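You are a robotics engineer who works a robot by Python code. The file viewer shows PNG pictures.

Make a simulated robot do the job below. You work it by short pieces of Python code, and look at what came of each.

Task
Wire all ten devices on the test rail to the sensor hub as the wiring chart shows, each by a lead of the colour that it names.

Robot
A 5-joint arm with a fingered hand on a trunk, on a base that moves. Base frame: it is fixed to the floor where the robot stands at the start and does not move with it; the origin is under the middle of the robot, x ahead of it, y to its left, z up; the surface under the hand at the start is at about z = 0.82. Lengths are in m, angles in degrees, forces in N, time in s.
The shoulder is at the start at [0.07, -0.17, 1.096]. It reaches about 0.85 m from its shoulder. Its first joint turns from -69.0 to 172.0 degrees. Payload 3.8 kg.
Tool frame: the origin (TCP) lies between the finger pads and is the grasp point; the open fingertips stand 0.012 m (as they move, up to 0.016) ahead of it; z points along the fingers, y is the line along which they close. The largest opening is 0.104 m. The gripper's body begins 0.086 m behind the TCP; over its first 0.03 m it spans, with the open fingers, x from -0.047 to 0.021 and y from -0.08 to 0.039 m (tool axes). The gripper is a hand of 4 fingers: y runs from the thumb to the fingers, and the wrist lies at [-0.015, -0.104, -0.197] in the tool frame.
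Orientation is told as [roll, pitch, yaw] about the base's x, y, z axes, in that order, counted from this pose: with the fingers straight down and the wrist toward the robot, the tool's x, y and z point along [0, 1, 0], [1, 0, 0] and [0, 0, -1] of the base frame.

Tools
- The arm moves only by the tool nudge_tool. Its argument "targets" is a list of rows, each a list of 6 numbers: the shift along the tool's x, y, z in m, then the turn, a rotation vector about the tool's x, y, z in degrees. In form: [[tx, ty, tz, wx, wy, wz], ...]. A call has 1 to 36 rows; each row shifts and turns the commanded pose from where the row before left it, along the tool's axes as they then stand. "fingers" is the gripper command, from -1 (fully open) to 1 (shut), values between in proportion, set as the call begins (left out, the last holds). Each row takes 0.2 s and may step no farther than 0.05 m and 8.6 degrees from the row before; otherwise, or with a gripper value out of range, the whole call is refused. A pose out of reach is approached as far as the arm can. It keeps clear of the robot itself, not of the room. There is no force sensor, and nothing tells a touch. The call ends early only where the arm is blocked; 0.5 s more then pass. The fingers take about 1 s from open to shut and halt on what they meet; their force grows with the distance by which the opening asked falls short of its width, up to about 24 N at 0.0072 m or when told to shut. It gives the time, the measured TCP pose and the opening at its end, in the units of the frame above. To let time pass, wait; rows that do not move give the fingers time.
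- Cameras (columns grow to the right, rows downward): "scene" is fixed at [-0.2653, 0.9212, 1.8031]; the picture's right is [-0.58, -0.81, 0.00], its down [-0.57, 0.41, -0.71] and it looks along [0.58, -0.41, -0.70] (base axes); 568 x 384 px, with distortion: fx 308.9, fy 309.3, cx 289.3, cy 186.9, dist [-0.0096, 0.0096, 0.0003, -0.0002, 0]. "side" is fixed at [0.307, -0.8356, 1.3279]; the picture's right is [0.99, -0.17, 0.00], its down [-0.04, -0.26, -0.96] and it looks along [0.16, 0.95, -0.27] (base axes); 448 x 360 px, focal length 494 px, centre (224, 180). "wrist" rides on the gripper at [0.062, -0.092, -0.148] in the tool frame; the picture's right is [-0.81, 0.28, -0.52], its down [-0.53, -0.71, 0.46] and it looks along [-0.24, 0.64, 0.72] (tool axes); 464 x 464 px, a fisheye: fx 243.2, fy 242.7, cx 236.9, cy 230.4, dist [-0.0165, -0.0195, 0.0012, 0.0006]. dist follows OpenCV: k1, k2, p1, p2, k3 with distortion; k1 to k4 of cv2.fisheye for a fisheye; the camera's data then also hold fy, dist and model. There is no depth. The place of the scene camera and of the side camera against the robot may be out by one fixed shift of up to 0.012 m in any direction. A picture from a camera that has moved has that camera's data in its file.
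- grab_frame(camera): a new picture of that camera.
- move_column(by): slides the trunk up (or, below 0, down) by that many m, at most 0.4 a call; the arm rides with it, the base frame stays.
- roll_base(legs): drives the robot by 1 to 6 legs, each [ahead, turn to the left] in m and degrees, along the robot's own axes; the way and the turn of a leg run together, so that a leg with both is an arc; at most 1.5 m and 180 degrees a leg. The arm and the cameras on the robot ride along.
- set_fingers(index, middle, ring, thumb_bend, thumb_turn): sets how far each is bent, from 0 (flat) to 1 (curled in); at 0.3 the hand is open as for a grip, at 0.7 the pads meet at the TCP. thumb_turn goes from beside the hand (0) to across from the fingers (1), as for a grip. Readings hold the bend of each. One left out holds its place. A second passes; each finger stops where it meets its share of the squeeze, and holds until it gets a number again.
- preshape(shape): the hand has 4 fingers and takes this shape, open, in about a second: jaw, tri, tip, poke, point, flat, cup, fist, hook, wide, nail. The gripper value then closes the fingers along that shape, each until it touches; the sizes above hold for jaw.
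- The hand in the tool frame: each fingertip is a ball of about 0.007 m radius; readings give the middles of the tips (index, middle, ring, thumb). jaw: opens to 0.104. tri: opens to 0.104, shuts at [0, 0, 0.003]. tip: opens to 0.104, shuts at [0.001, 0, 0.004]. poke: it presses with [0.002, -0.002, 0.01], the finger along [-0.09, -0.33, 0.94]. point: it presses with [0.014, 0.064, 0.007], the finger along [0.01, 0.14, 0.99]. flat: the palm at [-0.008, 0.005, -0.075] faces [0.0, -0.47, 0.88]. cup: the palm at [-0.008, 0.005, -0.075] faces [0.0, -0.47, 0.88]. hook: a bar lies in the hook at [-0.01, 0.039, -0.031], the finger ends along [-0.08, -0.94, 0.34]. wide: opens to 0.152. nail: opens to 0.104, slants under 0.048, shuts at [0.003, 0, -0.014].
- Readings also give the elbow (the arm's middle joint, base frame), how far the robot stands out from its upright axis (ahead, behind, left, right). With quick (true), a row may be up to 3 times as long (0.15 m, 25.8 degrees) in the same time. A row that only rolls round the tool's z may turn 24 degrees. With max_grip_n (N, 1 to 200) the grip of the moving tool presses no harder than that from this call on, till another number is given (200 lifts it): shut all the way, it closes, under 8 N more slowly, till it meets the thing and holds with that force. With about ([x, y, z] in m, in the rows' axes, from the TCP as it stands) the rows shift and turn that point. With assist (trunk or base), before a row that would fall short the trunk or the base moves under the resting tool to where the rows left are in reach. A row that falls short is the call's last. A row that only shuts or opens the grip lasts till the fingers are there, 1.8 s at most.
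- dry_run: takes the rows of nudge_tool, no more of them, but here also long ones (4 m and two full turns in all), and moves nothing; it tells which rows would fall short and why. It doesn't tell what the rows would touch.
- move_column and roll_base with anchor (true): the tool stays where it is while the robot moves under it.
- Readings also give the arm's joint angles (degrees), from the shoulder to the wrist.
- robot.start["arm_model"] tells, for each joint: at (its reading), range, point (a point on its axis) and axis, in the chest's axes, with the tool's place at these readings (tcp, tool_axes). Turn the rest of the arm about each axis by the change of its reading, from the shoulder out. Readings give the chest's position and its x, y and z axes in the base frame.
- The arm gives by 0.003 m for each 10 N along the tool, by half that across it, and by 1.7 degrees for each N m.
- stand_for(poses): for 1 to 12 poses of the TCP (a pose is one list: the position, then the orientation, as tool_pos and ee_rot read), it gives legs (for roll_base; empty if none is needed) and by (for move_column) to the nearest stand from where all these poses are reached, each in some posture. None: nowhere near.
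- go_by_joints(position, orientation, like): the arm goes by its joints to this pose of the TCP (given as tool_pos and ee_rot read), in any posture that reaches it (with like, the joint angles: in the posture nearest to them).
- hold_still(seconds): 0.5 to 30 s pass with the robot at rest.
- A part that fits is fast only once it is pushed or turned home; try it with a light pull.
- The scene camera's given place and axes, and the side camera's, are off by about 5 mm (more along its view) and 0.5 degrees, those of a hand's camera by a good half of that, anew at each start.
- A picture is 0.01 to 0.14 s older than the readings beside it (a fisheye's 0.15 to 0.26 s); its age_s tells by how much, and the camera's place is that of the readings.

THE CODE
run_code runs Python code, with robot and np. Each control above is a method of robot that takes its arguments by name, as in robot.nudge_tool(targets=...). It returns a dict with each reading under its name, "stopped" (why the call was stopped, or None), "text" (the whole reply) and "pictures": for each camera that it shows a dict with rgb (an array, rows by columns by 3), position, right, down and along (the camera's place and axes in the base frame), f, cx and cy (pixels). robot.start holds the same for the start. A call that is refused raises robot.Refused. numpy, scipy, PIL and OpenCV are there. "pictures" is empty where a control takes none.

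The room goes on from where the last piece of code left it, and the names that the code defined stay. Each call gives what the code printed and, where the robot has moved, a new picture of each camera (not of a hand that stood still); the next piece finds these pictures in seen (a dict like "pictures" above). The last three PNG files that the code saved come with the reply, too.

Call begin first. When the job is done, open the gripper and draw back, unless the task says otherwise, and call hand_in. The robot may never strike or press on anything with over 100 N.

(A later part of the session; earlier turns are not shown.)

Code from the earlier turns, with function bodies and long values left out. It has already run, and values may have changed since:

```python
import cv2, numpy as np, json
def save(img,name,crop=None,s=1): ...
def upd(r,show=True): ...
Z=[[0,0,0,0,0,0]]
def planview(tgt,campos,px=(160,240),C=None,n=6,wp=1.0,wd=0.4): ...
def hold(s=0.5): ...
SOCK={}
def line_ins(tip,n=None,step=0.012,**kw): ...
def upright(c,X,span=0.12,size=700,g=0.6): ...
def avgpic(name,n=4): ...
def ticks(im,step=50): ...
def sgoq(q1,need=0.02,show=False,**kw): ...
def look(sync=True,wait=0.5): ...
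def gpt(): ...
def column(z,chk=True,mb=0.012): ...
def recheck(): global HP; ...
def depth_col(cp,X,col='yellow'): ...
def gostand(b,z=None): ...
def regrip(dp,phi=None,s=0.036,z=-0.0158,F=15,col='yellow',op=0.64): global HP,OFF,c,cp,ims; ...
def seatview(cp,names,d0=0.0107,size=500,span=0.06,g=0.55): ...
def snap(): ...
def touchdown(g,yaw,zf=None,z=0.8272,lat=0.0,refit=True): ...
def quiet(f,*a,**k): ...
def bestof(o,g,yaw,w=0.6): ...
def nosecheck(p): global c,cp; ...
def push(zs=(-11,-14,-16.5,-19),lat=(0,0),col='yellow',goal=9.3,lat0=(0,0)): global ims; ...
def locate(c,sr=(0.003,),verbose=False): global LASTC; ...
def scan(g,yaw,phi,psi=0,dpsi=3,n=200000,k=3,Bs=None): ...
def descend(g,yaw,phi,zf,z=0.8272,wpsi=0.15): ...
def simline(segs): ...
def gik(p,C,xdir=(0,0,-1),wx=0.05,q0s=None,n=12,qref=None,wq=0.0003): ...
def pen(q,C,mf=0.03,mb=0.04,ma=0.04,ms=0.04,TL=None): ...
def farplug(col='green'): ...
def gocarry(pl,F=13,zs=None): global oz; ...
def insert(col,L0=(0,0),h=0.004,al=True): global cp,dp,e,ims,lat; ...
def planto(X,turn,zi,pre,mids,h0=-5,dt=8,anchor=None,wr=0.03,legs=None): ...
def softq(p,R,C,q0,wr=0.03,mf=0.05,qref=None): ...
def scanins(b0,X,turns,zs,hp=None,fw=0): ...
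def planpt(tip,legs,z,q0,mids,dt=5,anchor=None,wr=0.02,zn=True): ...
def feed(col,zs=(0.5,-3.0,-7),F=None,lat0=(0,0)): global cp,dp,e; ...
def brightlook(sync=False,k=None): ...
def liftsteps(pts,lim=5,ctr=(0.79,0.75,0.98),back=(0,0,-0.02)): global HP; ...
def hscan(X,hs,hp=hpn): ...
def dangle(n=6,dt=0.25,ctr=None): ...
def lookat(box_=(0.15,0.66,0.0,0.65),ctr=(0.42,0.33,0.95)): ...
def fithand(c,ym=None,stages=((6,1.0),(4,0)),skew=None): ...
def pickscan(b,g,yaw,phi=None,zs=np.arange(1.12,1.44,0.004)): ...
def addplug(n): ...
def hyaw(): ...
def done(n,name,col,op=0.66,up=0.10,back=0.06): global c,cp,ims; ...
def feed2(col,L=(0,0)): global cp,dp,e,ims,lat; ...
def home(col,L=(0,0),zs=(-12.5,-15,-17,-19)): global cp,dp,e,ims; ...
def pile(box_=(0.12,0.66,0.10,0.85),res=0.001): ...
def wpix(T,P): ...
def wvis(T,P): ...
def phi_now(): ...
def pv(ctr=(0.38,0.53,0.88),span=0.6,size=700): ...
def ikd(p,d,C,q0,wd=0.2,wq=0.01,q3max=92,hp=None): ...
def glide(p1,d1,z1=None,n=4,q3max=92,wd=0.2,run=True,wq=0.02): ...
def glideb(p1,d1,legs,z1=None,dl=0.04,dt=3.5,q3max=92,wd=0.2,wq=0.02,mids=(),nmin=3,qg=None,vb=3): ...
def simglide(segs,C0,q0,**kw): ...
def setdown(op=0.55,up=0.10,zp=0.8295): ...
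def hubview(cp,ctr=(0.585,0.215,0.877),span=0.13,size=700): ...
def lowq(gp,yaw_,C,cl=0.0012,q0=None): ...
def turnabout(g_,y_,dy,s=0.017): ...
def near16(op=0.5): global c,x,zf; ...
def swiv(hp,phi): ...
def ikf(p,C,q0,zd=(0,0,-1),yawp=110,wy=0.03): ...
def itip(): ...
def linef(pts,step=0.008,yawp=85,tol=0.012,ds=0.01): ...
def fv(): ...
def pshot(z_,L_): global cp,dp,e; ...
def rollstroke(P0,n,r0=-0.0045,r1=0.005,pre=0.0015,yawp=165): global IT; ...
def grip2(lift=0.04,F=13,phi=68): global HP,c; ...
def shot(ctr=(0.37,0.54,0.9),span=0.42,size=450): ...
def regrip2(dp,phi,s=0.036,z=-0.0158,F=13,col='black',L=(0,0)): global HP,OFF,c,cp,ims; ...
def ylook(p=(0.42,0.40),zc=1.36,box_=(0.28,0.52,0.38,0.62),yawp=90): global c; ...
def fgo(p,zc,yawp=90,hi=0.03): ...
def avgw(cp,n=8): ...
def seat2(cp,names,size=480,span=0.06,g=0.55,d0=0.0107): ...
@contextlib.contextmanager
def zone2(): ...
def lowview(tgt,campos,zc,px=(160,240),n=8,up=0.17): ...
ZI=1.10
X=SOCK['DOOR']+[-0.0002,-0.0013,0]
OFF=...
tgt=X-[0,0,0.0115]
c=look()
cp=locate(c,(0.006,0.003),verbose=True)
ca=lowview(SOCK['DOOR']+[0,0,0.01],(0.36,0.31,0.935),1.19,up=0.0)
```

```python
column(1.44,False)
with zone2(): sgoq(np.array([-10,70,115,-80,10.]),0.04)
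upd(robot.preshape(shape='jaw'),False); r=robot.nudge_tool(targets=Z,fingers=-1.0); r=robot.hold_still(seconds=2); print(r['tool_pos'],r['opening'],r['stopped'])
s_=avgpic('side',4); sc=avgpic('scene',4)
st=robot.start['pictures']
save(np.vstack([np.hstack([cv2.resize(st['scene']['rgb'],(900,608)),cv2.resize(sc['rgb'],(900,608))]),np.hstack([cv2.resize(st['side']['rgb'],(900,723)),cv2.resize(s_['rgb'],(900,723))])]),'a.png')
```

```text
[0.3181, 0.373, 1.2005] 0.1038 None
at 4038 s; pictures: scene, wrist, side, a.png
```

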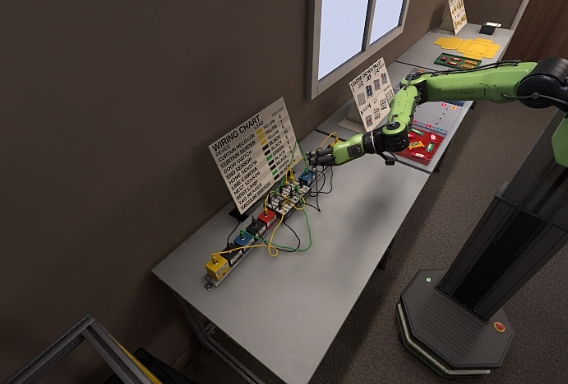

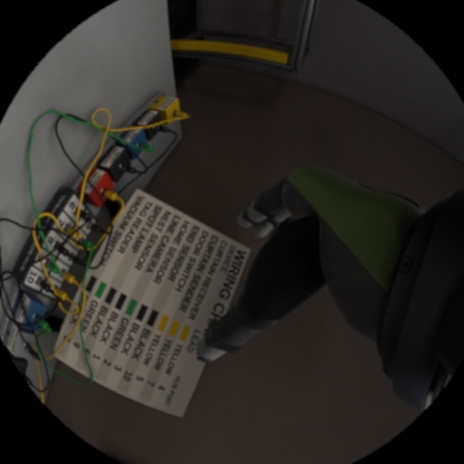

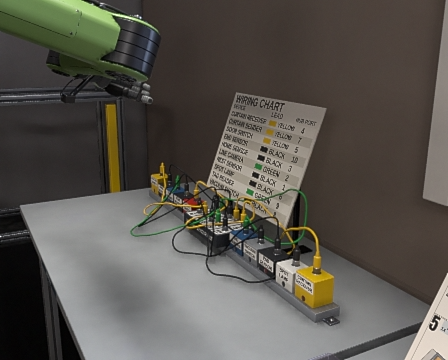

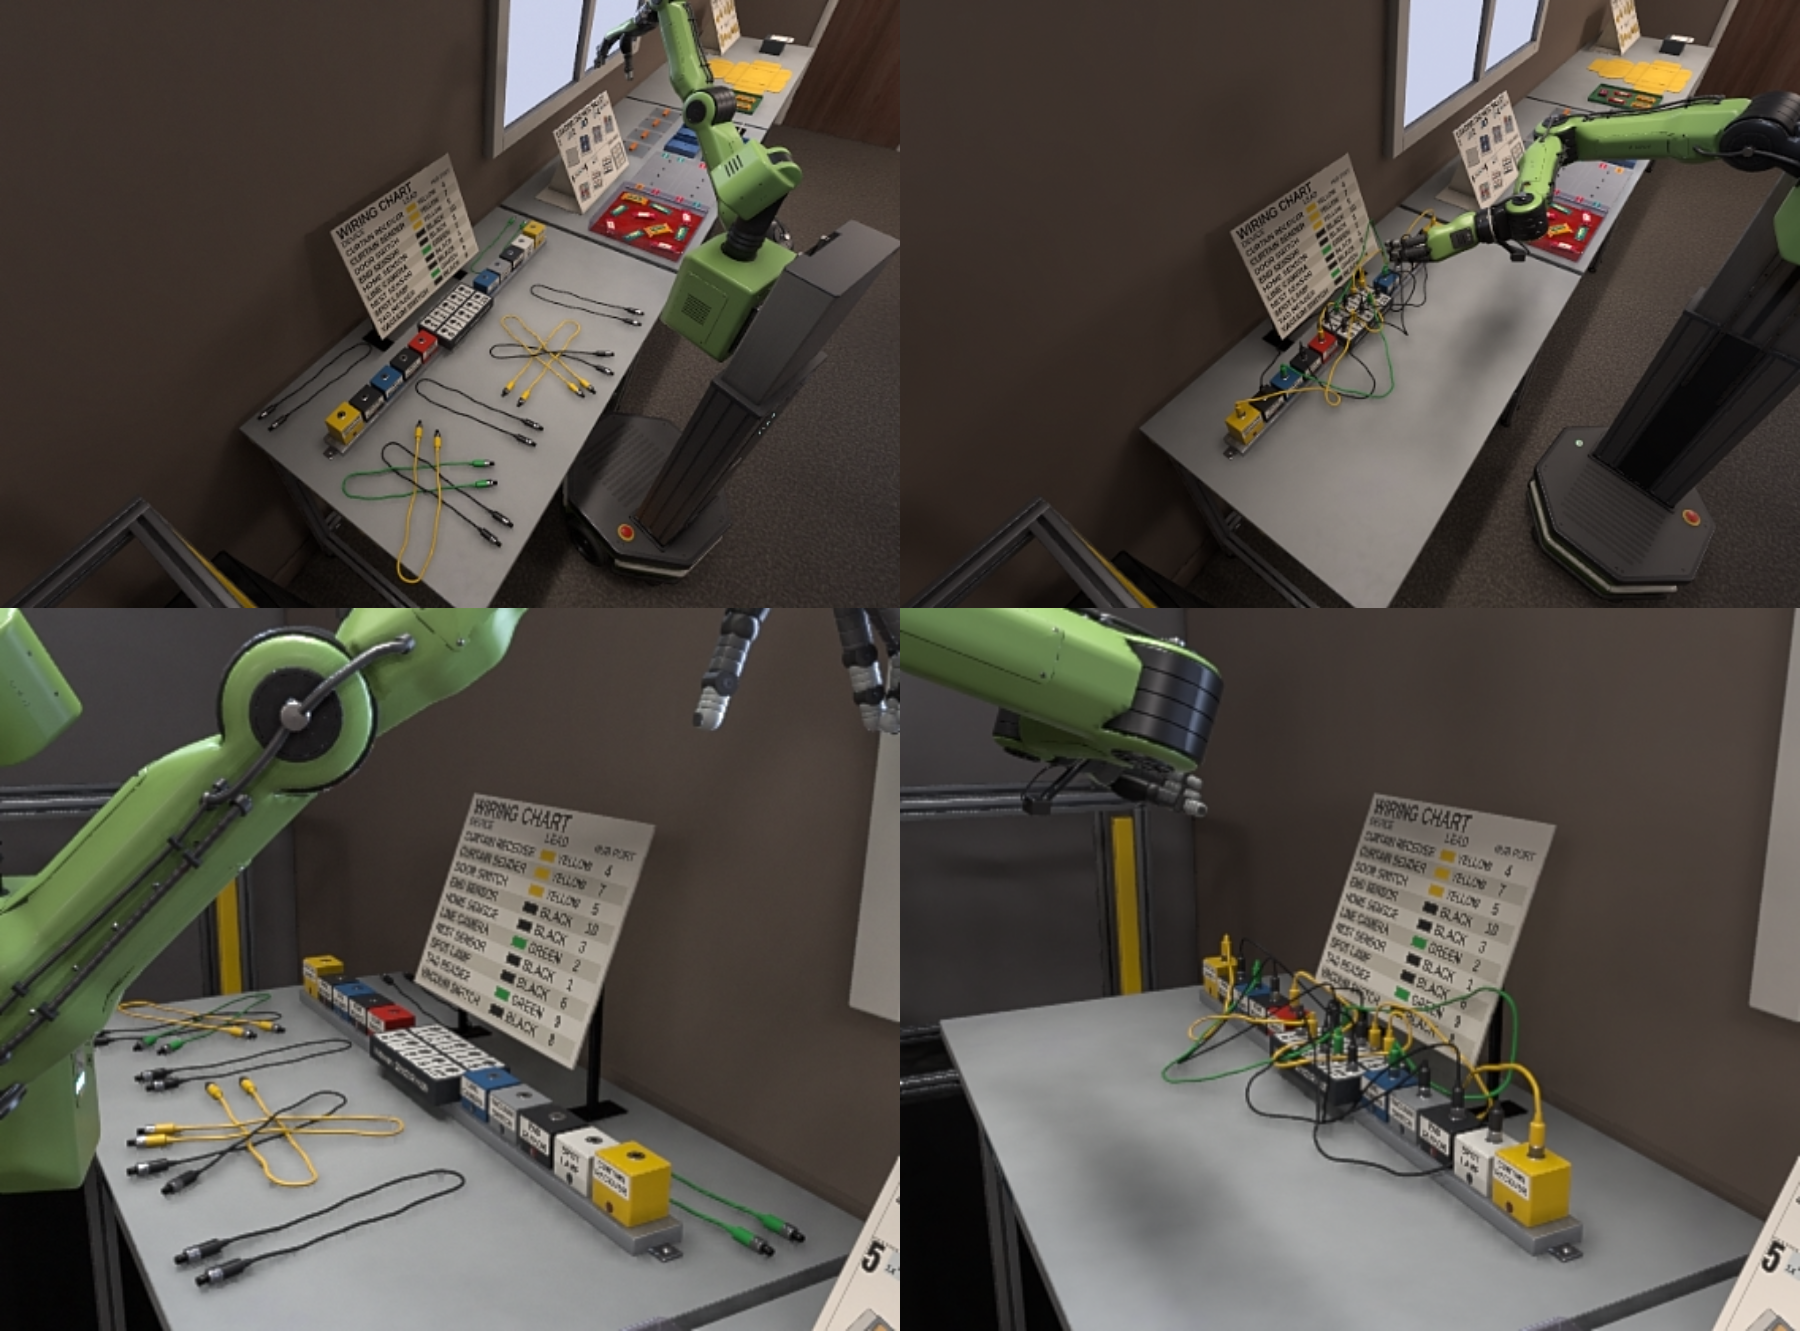

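Request:
hand_in()

```text
Handed in.
```

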